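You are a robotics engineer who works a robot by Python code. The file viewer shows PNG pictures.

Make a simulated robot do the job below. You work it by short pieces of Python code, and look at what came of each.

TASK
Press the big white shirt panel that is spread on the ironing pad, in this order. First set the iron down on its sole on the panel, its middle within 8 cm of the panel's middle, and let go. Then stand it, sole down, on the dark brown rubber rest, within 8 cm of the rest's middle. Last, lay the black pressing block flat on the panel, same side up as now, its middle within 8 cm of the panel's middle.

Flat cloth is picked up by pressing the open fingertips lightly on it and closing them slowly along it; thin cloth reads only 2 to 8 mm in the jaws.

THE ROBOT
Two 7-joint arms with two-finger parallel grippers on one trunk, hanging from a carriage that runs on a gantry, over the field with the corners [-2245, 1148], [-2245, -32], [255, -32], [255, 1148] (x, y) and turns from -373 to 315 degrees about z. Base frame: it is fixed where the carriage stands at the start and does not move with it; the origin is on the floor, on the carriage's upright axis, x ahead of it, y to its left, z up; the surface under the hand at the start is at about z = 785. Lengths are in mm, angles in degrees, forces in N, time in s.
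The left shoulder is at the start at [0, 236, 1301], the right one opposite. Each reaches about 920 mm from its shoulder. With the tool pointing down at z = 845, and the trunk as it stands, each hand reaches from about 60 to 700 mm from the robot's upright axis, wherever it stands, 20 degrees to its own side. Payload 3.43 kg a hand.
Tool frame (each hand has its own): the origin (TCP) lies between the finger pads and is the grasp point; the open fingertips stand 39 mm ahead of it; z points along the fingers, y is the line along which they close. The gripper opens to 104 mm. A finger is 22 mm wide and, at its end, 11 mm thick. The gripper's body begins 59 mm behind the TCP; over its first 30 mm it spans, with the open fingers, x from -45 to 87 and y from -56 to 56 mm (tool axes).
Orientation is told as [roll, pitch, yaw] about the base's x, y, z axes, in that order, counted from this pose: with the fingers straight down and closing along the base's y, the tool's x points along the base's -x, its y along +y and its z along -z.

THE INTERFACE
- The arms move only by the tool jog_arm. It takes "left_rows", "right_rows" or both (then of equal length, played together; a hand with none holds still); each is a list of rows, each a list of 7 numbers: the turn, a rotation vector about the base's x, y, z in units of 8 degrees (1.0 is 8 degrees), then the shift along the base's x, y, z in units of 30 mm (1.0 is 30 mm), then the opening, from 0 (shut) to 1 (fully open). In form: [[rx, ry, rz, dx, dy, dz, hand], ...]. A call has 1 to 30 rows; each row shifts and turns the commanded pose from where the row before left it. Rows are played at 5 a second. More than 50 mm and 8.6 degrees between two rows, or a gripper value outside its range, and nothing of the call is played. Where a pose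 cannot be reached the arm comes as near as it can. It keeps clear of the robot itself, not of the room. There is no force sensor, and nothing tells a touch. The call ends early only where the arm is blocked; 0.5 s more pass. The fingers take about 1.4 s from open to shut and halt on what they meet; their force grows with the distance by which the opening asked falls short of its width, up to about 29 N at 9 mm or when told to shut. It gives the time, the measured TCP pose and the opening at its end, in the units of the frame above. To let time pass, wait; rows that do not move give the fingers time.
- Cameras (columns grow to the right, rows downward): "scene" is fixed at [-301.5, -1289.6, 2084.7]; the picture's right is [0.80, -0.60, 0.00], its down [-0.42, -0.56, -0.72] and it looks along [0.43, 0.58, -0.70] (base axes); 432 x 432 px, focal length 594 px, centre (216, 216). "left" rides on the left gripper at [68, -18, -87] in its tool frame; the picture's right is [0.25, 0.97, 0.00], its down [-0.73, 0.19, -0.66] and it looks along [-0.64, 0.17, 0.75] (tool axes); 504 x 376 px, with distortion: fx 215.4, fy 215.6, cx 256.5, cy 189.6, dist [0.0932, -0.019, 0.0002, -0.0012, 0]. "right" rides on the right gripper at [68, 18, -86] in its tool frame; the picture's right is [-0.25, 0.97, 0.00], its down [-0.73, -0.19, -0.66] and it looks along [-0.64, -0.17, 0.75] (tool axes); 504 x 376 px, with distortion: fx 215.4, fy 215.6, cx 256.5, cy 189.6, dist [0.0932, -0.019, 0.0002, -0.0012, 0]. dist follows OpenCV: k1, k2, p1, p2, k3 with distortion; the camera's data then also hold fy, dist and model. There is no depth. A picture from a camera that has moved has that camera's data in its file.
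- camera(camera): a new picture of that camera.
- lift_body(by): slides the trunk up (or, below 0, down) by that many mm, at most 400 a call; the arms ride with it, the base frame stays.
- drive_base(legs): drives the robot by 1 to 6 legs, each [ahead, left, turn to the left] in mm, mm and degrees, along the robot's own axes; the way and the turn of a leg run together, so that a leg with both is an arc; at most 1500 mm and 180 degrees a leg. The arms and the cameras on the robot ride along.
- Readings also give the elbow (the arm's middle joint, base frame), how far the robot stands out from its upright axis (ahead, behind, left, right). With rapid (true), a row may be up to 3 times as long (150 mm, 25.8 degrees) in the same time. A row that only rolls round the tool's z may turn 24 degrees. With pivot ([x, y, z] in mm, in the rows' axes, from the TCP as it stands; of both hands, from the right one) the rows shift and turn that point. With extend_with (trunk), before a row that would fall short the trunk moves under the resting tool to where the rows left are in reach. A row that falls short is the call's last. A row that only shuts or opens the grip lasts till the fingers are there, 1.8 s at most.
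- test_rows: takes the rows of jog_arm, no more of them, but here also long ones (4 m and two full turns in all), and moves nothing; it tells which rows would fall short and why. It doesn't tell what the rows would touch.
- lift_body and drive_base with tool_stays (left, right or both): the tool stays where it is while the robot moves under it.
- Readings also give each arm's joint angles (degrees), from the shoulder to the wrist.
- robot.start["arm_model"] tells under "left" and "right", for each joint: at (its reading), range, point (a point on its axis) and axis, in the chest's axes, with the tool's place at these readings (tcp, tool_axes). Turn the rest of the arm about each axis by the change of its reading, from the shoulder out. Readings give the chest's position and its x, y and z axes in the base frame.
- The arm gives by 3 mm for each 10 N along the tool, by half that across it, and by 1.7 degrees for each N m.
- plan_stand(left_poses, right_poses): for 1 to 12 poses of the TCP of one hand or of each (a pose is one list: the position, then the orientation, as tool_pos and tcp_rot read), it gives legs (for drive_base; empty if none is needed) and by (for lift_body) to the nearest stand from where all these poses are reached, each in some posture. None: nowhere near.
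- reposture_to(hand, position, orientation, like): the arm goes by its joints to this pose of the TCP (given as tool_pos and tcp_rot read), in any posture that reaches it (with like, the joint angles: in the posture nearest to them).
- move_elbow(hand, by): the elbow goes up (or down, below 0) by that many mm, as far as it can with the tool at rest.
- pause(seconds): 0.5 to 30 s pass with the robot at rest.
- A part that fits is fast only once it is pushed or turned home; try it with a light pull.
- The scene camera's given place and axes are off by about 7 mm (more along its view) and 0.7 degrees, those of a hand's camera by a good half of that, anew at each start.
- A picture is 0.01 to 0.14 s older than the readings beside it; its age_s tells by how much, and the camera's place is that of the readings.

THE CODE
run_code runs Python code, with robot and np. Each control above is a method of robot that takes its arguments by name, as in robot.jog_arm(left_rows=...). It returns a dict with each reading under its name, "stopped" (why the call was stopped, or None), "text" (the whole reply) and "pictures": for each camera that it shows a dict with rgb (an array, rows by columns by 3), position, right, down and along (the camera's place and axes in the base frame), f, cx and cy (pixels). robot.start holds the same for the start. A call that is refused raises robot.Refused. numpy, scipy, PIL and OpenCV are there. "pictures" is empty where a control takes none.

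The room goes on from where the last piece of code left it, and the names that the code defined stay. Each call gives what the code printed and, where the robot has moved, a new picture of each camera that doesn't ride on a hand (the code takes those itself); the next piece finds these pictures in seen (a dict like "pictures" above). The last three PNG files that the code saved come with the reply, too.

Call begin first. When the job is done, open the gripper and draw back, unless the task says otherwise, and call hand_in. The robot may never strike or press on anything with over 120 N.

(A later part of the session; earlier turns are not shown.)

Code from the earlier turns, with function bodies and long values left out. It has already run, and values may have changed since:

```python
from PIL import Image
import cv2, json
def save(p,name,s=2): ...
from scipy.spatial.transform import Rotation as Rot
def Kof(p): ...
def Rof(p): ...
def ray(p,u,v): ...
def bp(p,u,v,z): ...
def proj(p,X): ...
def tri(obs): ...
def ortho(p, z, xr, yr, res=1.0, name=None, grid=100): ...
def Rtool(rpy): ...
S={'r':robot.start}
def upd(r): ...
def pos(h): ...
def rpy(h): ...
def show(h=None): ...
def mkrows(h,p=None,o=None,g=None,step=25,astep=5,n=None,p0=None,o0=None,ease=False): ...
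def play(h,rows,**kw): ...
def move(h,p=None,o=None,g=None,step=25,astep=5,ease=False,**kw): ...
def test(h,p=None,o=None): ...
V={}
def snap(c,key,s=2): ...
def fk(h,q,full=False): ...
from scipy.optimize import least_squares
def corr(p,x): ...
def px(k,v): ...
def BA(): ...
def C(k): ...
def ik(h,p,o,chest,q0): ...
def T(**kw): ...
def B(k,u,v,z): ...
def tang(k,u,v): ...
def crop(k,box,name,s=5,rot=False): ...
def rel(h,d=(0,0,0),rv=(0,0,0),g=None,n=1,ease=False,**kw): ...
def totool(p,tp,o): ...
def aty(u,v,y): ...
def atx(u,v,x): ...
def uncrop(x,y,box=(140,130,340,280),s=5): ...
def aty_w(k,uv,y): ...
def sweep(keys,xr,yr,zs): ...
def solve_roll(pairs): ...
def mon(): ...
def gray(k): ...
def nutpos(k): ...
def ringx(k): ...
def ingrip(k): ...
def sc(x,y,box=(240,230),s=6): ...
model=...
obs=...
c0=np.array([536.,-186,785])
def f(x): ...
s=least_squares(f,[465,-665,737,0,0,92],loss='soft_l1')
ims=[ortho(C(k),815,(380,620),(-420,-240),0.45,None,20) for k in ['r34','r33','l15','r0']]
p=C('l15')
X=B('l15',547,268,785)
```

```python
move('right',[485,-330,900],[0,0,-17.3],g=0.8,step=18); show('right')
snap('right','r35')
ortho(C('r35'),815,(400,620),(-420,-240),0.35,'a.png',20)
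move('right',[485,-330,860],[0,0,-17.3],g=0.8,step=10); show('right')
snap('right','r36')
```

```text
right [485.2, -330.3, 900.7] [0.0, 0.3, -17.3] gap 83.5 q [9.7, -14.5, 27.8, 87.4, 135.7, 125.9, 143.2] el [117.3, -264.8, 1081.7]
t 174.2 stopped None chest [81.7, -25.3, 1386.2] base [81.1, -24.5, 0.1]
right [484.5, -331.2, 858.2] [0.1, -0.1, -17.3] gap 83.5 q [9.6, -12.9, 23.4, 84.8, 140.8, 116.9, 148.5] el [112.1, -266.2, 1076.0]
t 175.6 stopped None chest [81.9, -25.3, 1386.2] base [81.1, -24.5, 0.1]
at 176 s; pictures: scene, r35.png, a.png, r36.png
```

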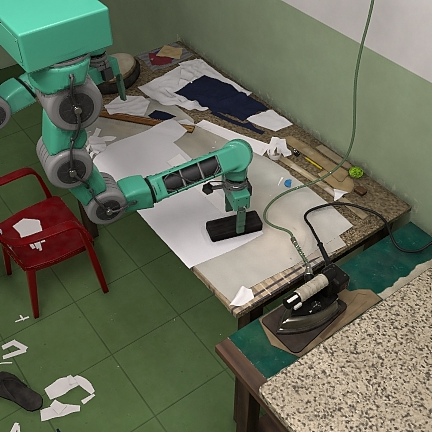

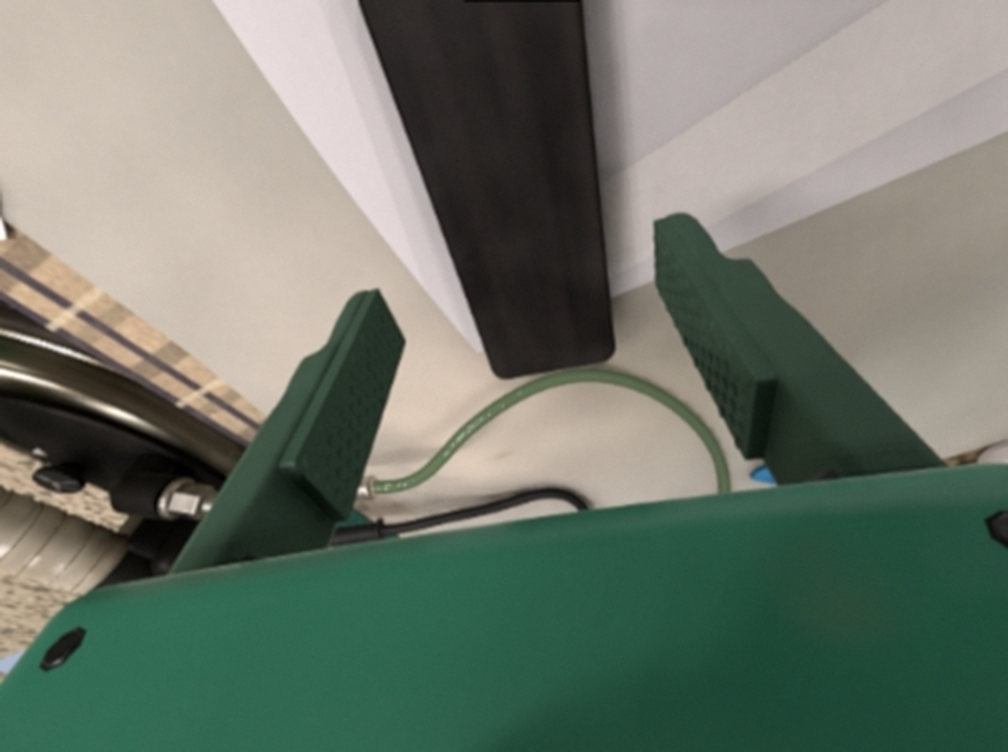

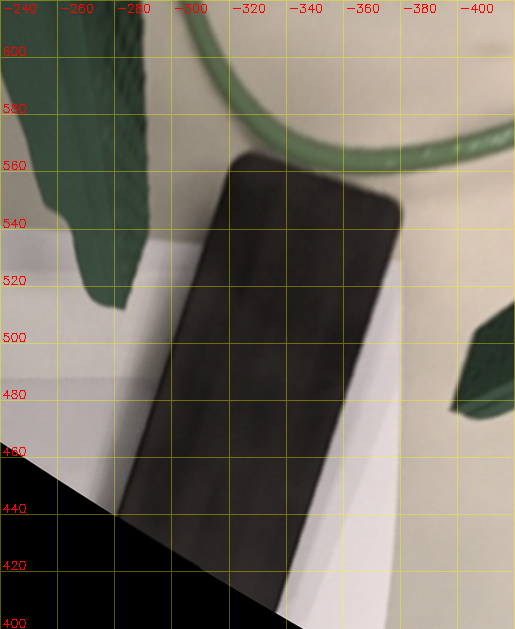

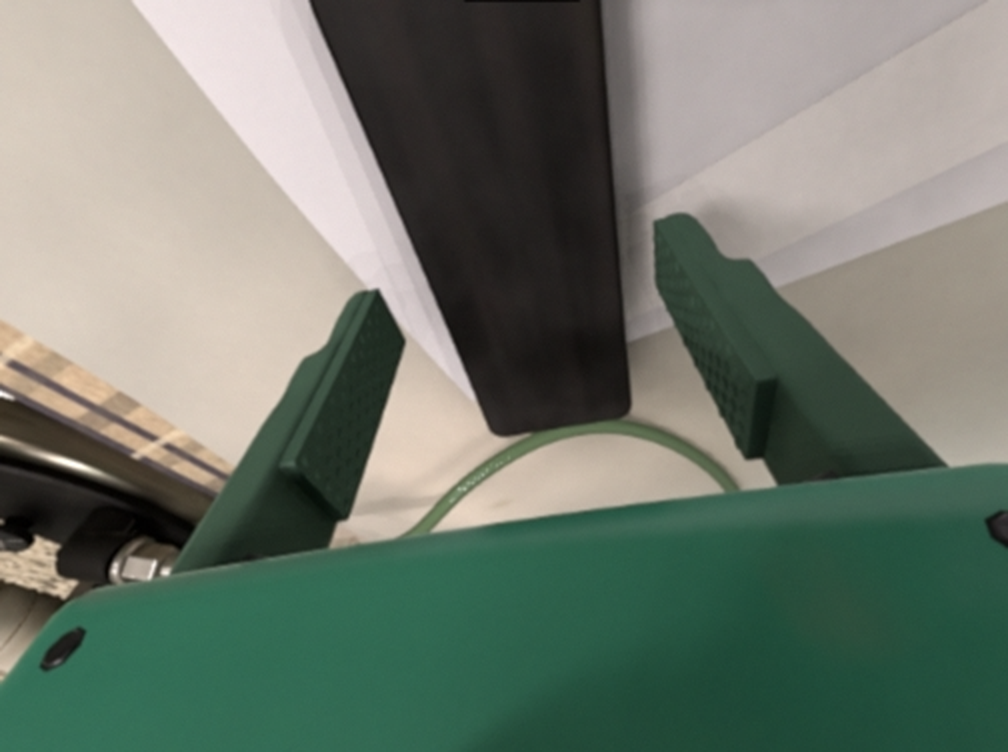

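```python
move('right',[485,-329,835],[0,0,-17.5],g=0.78,step=8); show('right')
move('right',[485,-329,824],[0,0,-17.5],g=0.73,step=4); show('right')
snap('right','r37')
if pos('right')[2]>822.5: rel('right',(0,0,822-pos('right')[2]),g=0.68,n=2)
play('right',[[0,0,0,0,0,0,g] for g in (0.62,0.55,0.45,0.0,0,0)]); show('right')
graspB=(pos('right'),rpy('right'))
snap('right','r38')
for d in (3,3,4,5):
    rel('right',(0,0,d),n=2); print(pos('right'),rpy('right'),S['r']['right_finger_gap'])
snap('right','r39')
```

```text
right [485.6, -328.2, 834.9] [0.1, 0.0, -17.4] gap 80.3 q [9.3, -11.6, 21.1, 82.6, 143.2, 112.5, 151.3] el [113.1, -267.2, 1074.9]
t 176.9 stopped None chest [81.8, -25.3, 1386.2] base [81.1, -24.5, 0.1]
right [485.4, -328.5, 826.2] [0.0, 0.1, -17.9] gap 76.2 q [9.5, -11.0, 20.2, 81.6, 144.1, 110.7, 152.5] el [111.4, -269.2, 1072.1]
t 178.5 stopped None chest [81.7, -25.3, 1386.2] base [81.1, -24.5, 0.1]
right [484.4, -328.0, 821.8] [0.0, 0.2, -17.4] gap 65.9 q [9.4, -10.8, 19.8, 81.2, 144.6, 109.8, 152.6] el [112.9, -269.1, 1073.9]
t 181.4 stopped None chest [81.8, -25.3, 1386.2] base [81.1, -24.5, 0.1]
[ 484.2 -328.7  824.6] [  0.    0.3 -17.4] 65.9
[ 485.4 -328.7  826.3] [  0.    0.2 -17.4] 65.9
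[ 485.  -327.7  832.3] [  0.    0.2 -17.4] 65.9
[ 484.2 -328.5  836.6] [  0.    0.2 -17.3] 65.9
at 185 s; pictures: scene, r37.png, r38.png, r39.png
```

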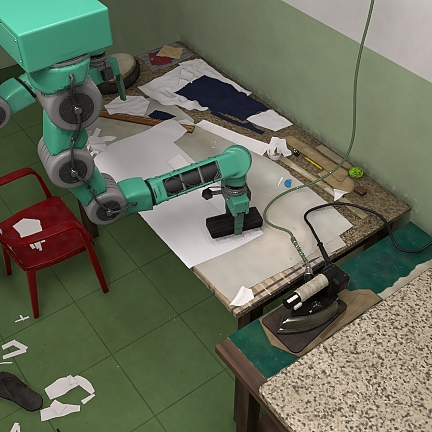

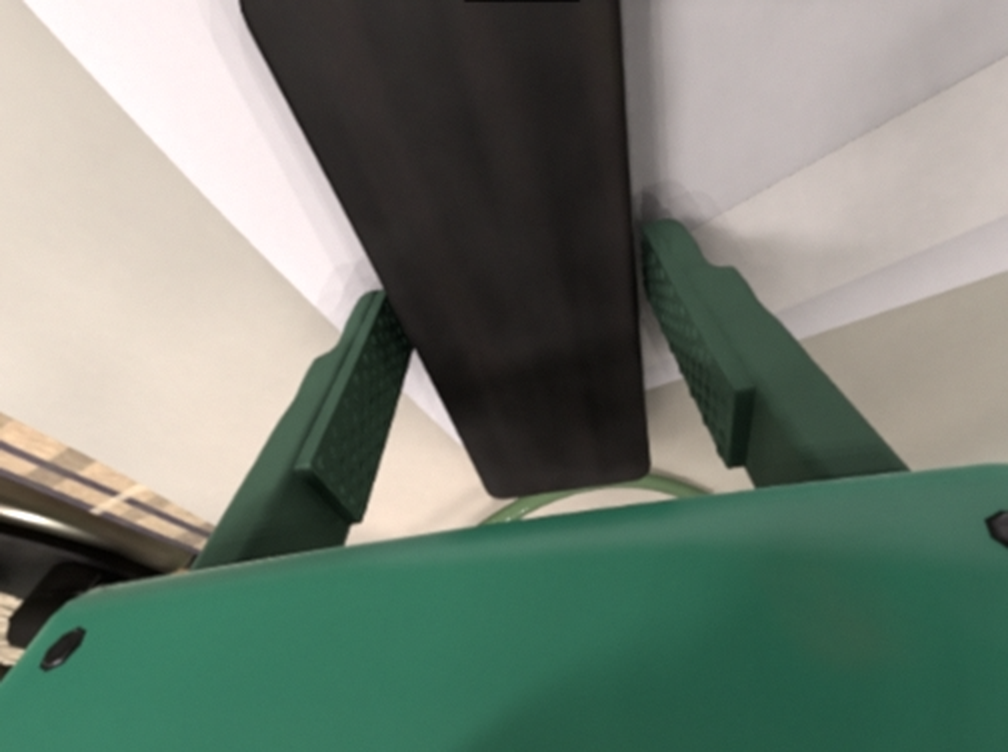

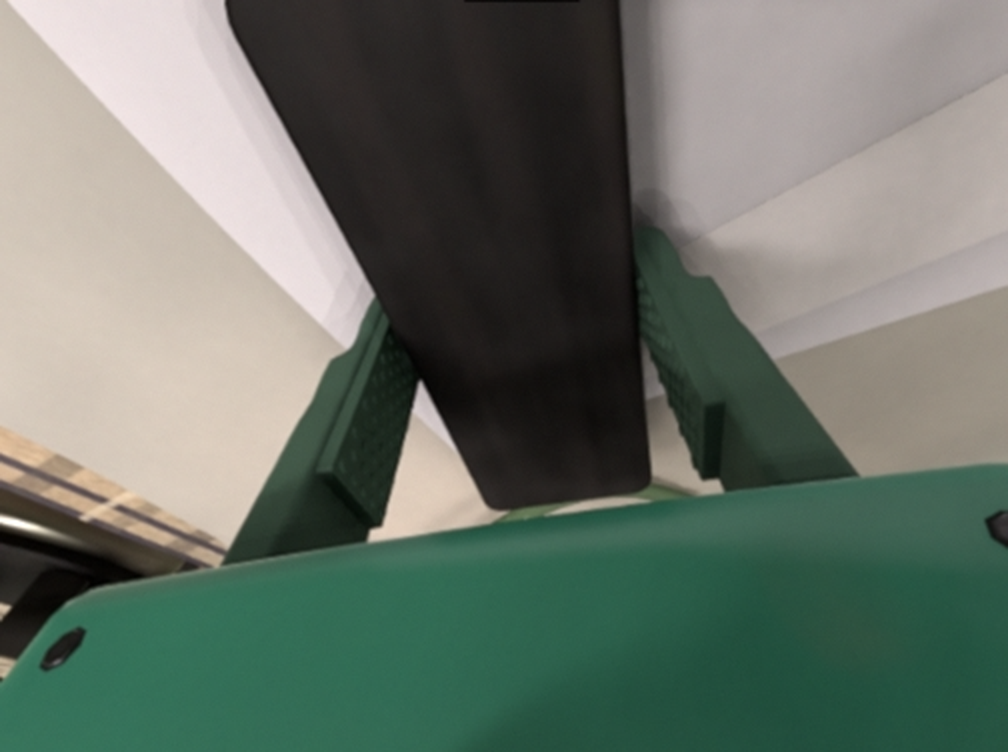

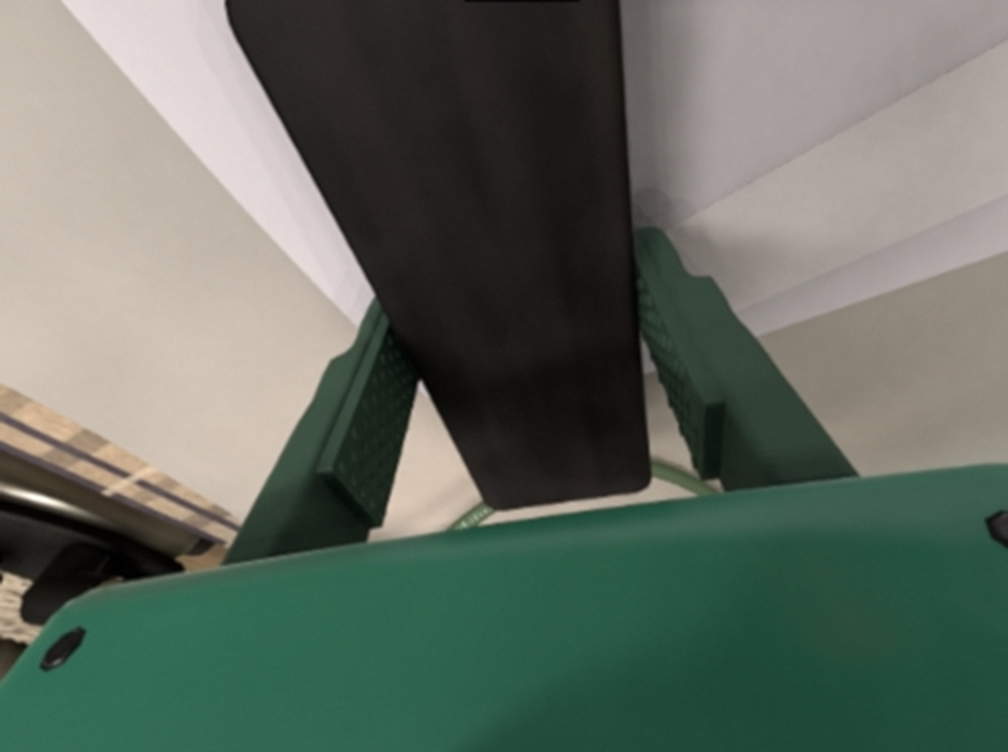

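```python
move('right',[470,-320,870],None,step=8,ease=True); show('right')
test('right',[438,-55,870],[0,0,10])
q,e=ik('right',np.array([438,-55,822.]),[0,0,10],np.array(S['r']['chest position']),np.array(S['r']['right_joint angles'])); print(q,e)
move('right',[438,-55,870],[0,0,10],step=16,ease=True); show('right')
test('right',[438,-55,818],[0,0,10])
snap('right','r40'); snap('left','l17')
```

```text
right [470.3, -319.3, 869.3] [0.0, 0.2, -17.4] gap 65.9 q [8.4, -16.4, 24.6, 88.7, 139.3, 119.7, 148.2] el [95.3, -265.2, 1077.0]
t 186.8 stopped None chest [81.6, -25.2, 1386.2] base [81.1, -24.5, 0.1]
every row is in reach
[-30.04  -9.87  19.06  80.93 144.63 109.65 164.68] 0.00012632241172300834
right [436.7, -55.5, 868.6] [-0.2, -0.1, 9.6] gap 65.9 q [-30.3, -12.2, 22.8, 86.4, 139.1, 119.5, 160.2] el [109.9, -245.7, 1076.3]
t 192.6 stopped None chest [81.7, -25.3, 1386.2] base [81.1, -24.5, 0.1]
every row is in reach
at 193 s; pictures: scene, r40.png, l17.png
```

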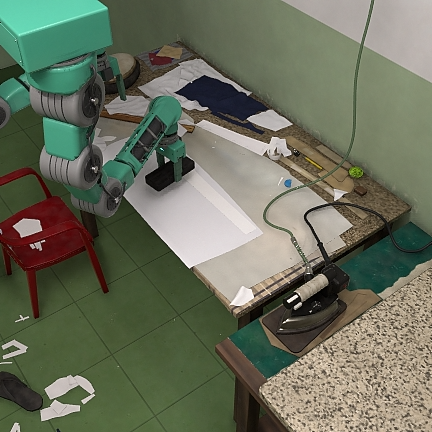

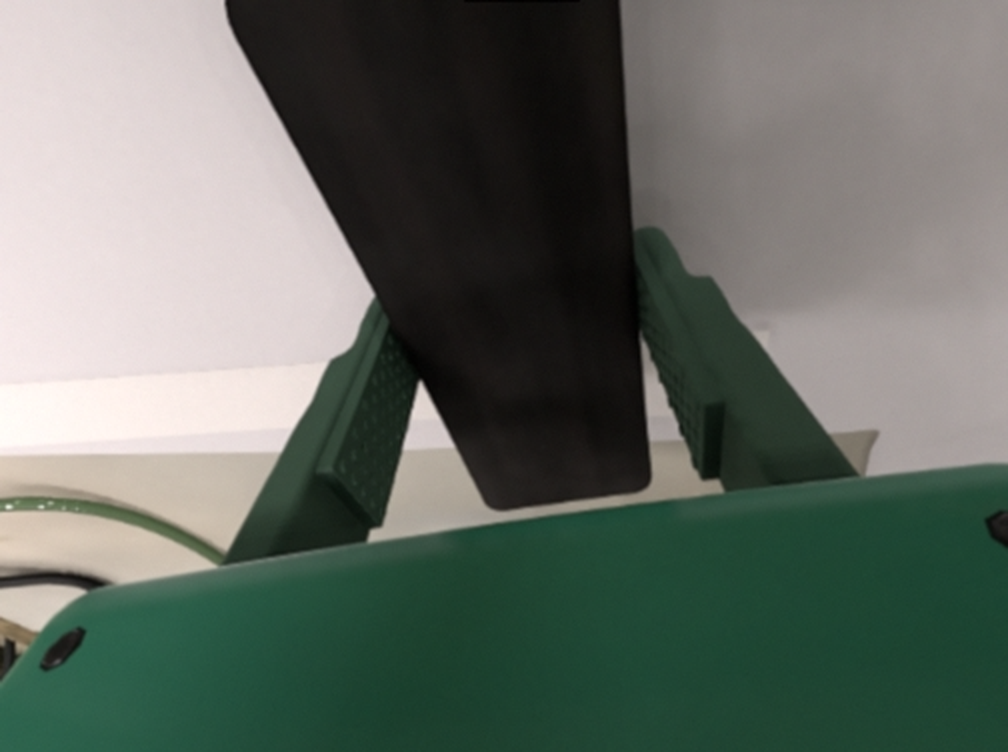

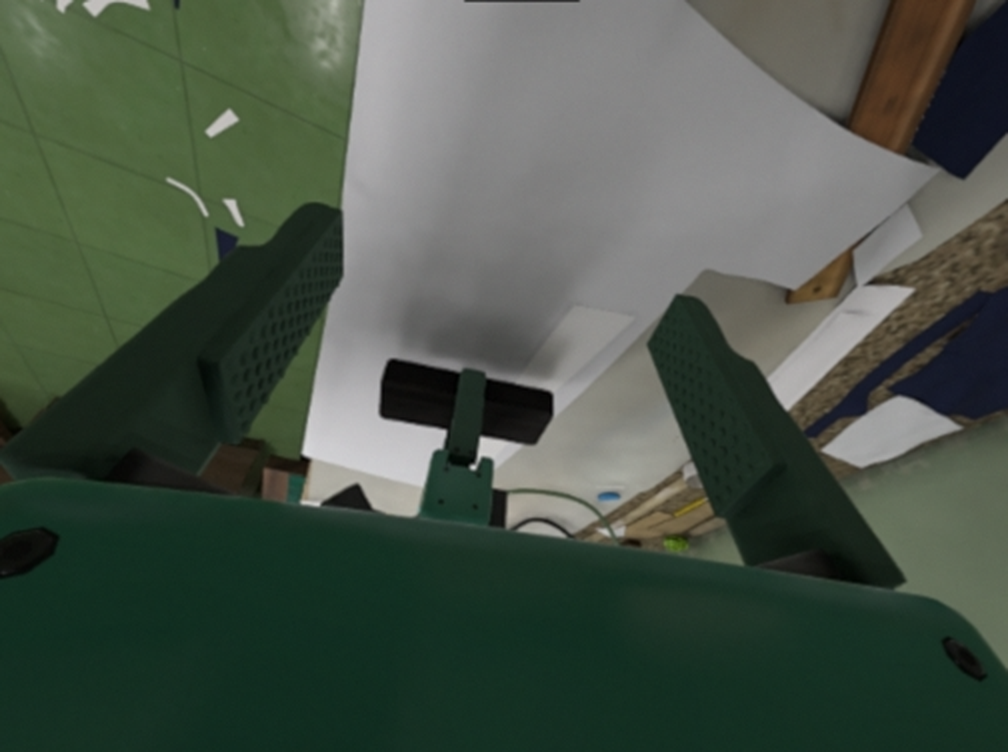

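```python
move('right',[439,-55,828],[0,0.2,10],step=6,ease=True); show('right')
z0=pos('right')[2]; cmd=0
for i in range(5):
    rel('right',(0,0,-2.2),n=2); cmd+=2.2
    lag=pos('right')[2]-(z0-cmd)
    print(pos('right'),rpy('right'),S['r']['right_finger_gap'],round(lag,1))
    if lag>1.5 and pos('right')[2]<824 or pos('right')[2]<821: break
play('right',[[0,0,0,0,0,0,g] for g in (0.6,0.66)]); show('right')
rel('right',(0,0,4),g=0.74,n=3); rel('right',g=0.76); show('right')
rel('right',(0,0,60),n=6,ease=True); show('right')
move('right',[400,-70,1010],[0,0,10],g=1.0,step=20); show('right')
snap('right','r41'); snap('left','l18')
ortho(C('r41'),815,(320,560),(-180,60),0.4,'a.png',20)
```

```text
right [439.7, -55.6, 829.4] [0.2, 0.2, 10.0] gap 65.9 q [-29.9, -9.6, 18.9, 82.1, 143.9, 111.6, 163.6] el [112.1, -243.7, 1072.1]
t 195.2 stopped None chest [81.7, -25.4, 1386.2] base [81.1, -24.5, 0.1]
[440.3 -56.4 828. ] [ 0.2  0.2 10. ] 65.9 0.8
[440.  -55.3 824.6] [0.2 0.2 9.9] 65.9 -0.4
[439.5 -55.1 824.4] [ 0.2  0.2 10. ] 65.9 1.6
[439.1 -54.7 822.5] [ 0.2  0.1 10. ] 65.9 1.9
right [439.7, -54.1, 820.0] [0.1, 0.0, 10.0] gap 68.3 q [-30.0, -9.2, 18.0, 81.3, 144.8, 109.5, 164.8] el [112.7, -241.6, 1070.3]
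t 198.8 stopped None chest [81.8, -25.3, 1386.2] base [81.1, -24.5, 0.1]
right [439.7, -57.3, 824.7] [0.1, 0.0, 9.9] gap 78.8 q [-29.9, -9.4, 18.4, 81.7, 144.4, 110.3, 164.3] el [115.8, -242.7, 1070.3]
t 200.9 stopped None chest [81.8, -25.3, 1386.2] base [81.1, -24.5, 0.1]
right [440.2, -54.2, 884.1] [0.1, 0.0, 10.0] gap 78.8 q [-30.0, -12.3, 24.0, 87.3, 137.7, 122.5, 157.7] el [112.4, -243.0, 1075.6]
t 202.4 stopped None chest [81.8, -25.3, 1386.2] base [81.1, -24.5, 0.1]
right [399.6, -72.1, 1011.3] [0.1, -0.1, 10.0] gap 103.9 q [-30.9, -26.0, 42.9, 97.9, 116.0, 152.6, 136.9] el [92.7, -255.5, 1105.0]
t 204.2 stopped None chest [82.0, -27.0, 1390.5] base [81.1, -24.5, 0.1]
at 204 s; pictures: scene, r41.png, l18.png, a.png
```

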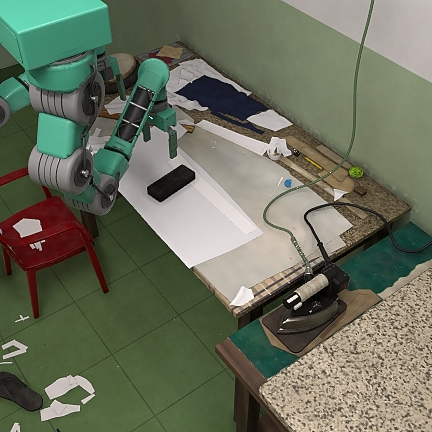

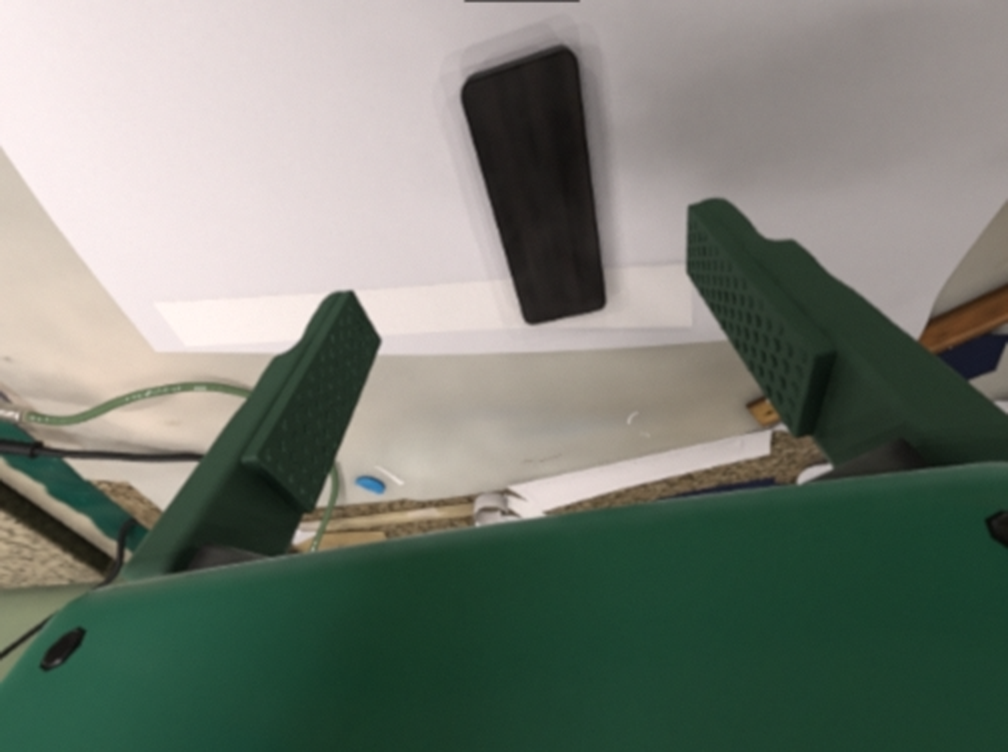

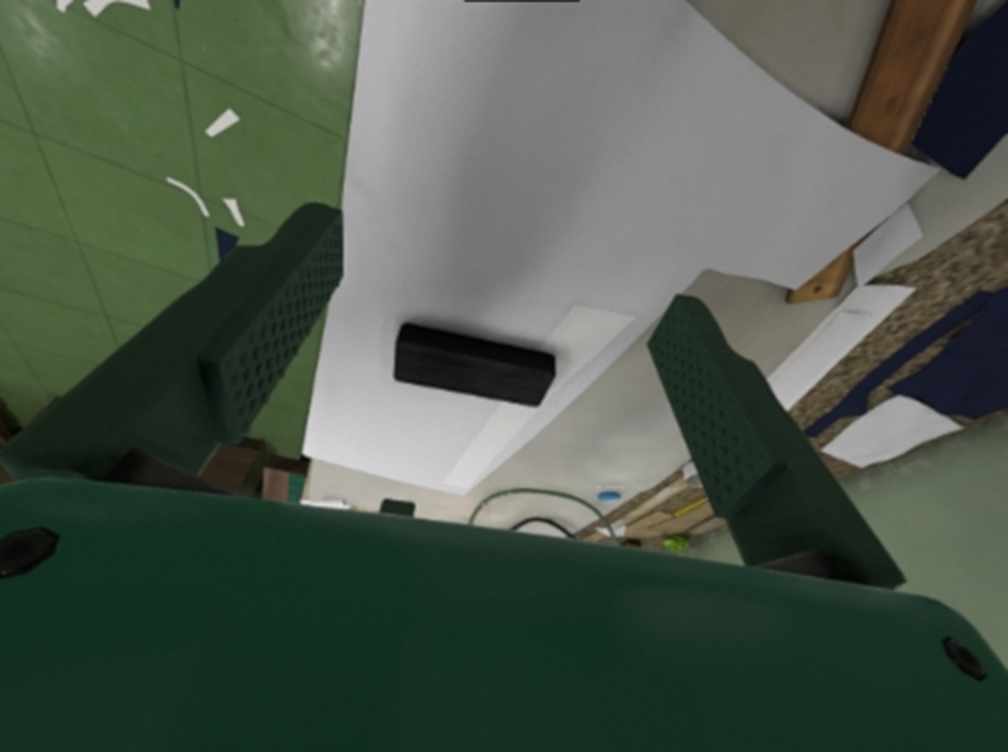

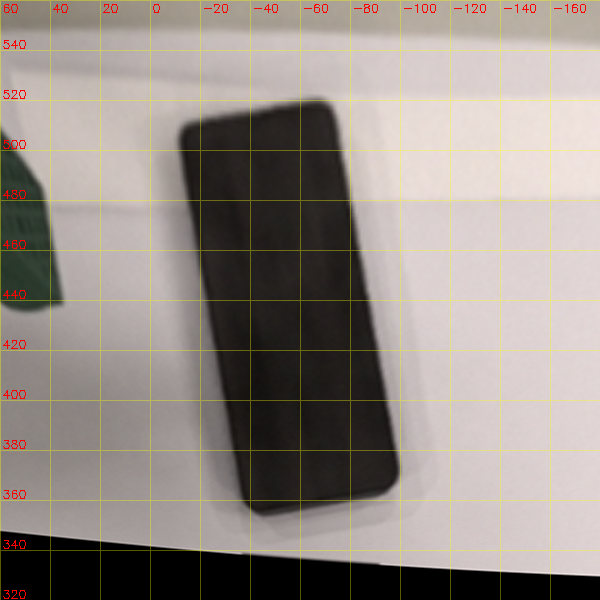

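```python
upd(robot.lift_body(by=110)); upd(robot.drive_base(legs=[[-160,60,0]])); upd(robot.pause(seconds=2)); show()
snap('scene','sF',3); snap('right','rF')
a=V['s3']['rgb'].astype(float); b=V['sF']['rgb'].astype(float)
d=np.abs(cv2.GaussianBlur(a-b,(0,0),1)).max(2)
Image.fromarray(np.clip(d*4,0,255).astype(np.uint8)).resize((864,864)).save('diff.png')
```

```text
left [219.1, 262.8, 1127.8] [0.2, -10.1, -79.8] gap 104.1 q [6.0, -47.8, 51.9, 108.1, 133.7, 144.2, 41.0] el [-149.7, 260.9, 1230.9]
right [239.5, -10.6, 1121.9] [0.1, 0.0, 10.1] gap 103.9 q [-30.9, -26.5, 44.2, 97.1, 115.9, 152.8, 136.8] el [-67.7, -195.7, 1213.4]
t 209.8 stopped None chest [-78.6, 33.6, 1498.6] base [-75.8, 34.8, 0.1]
at 210 s; pictures: scene, sF.png, rF.png, diff.png
```

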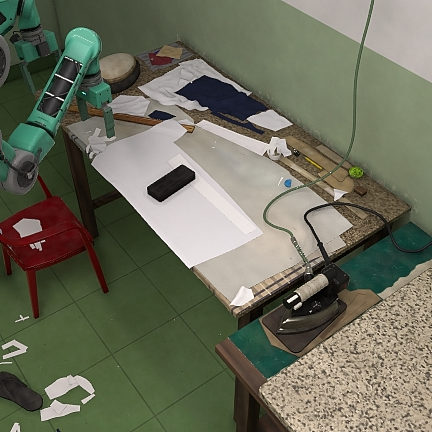

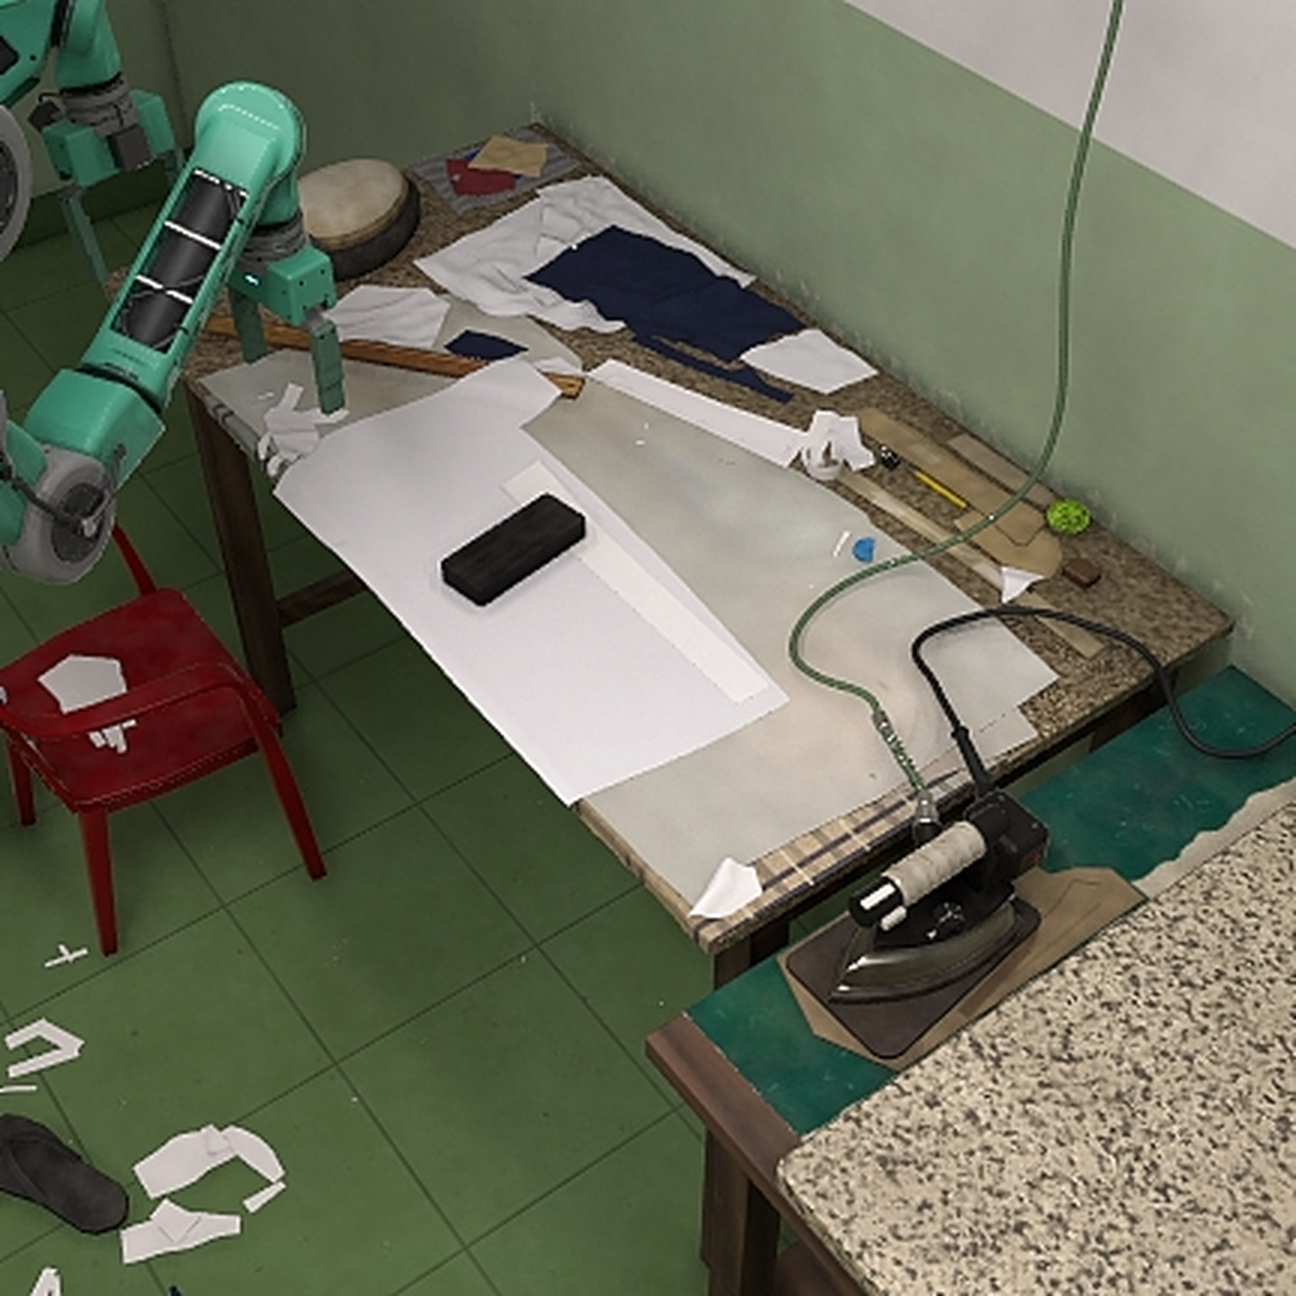

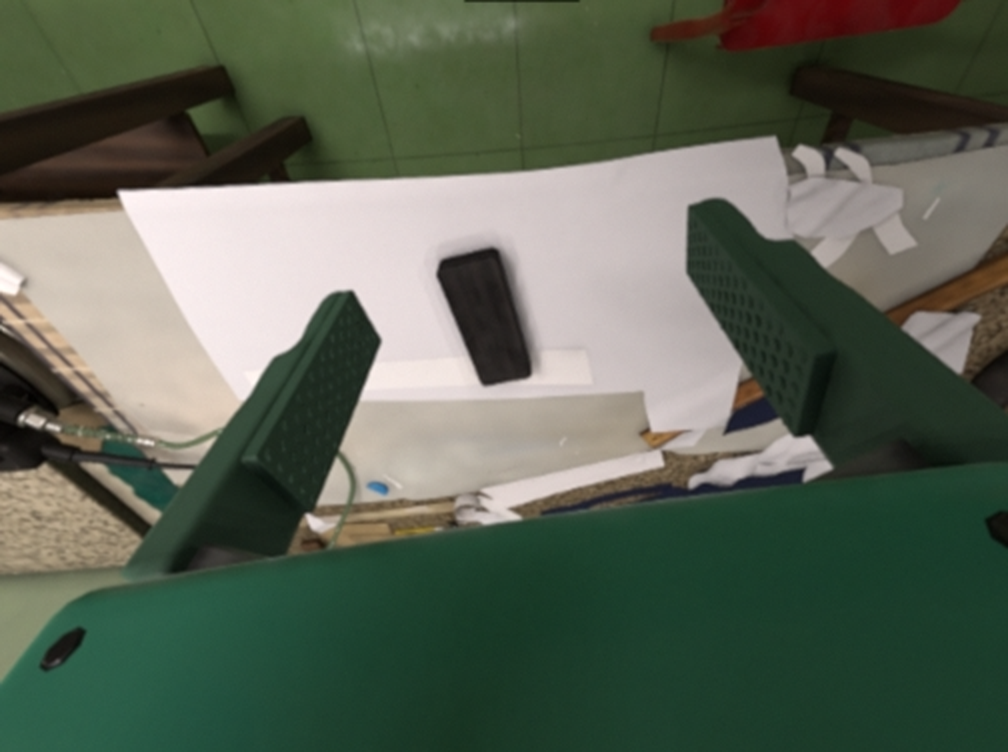

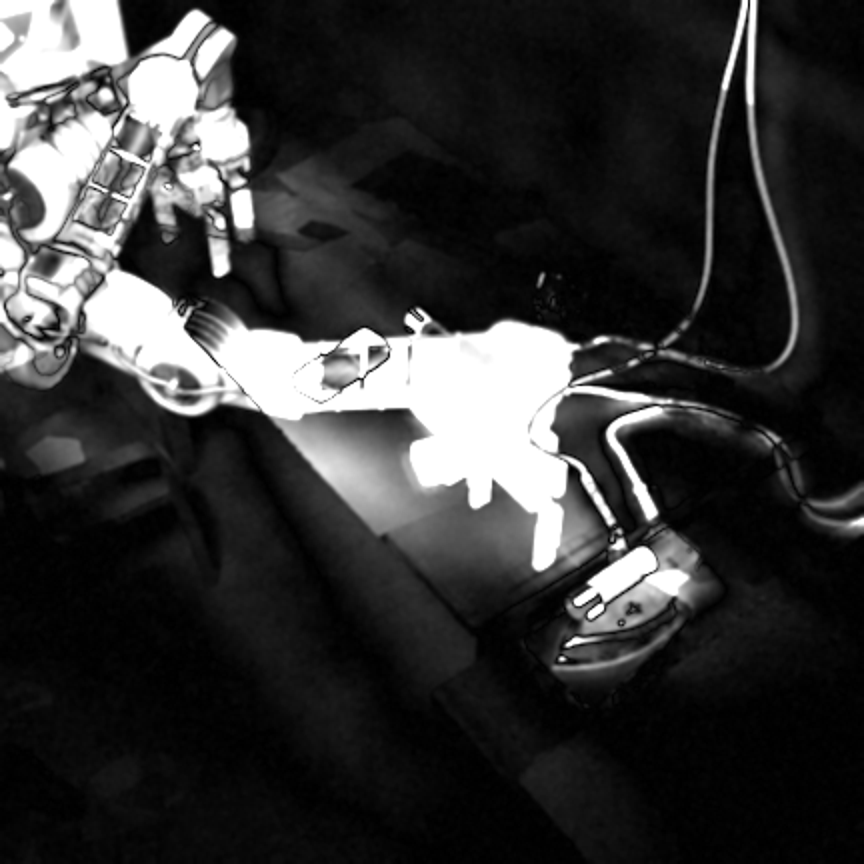

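Request:
hand_in()

```text
Handed in.
```

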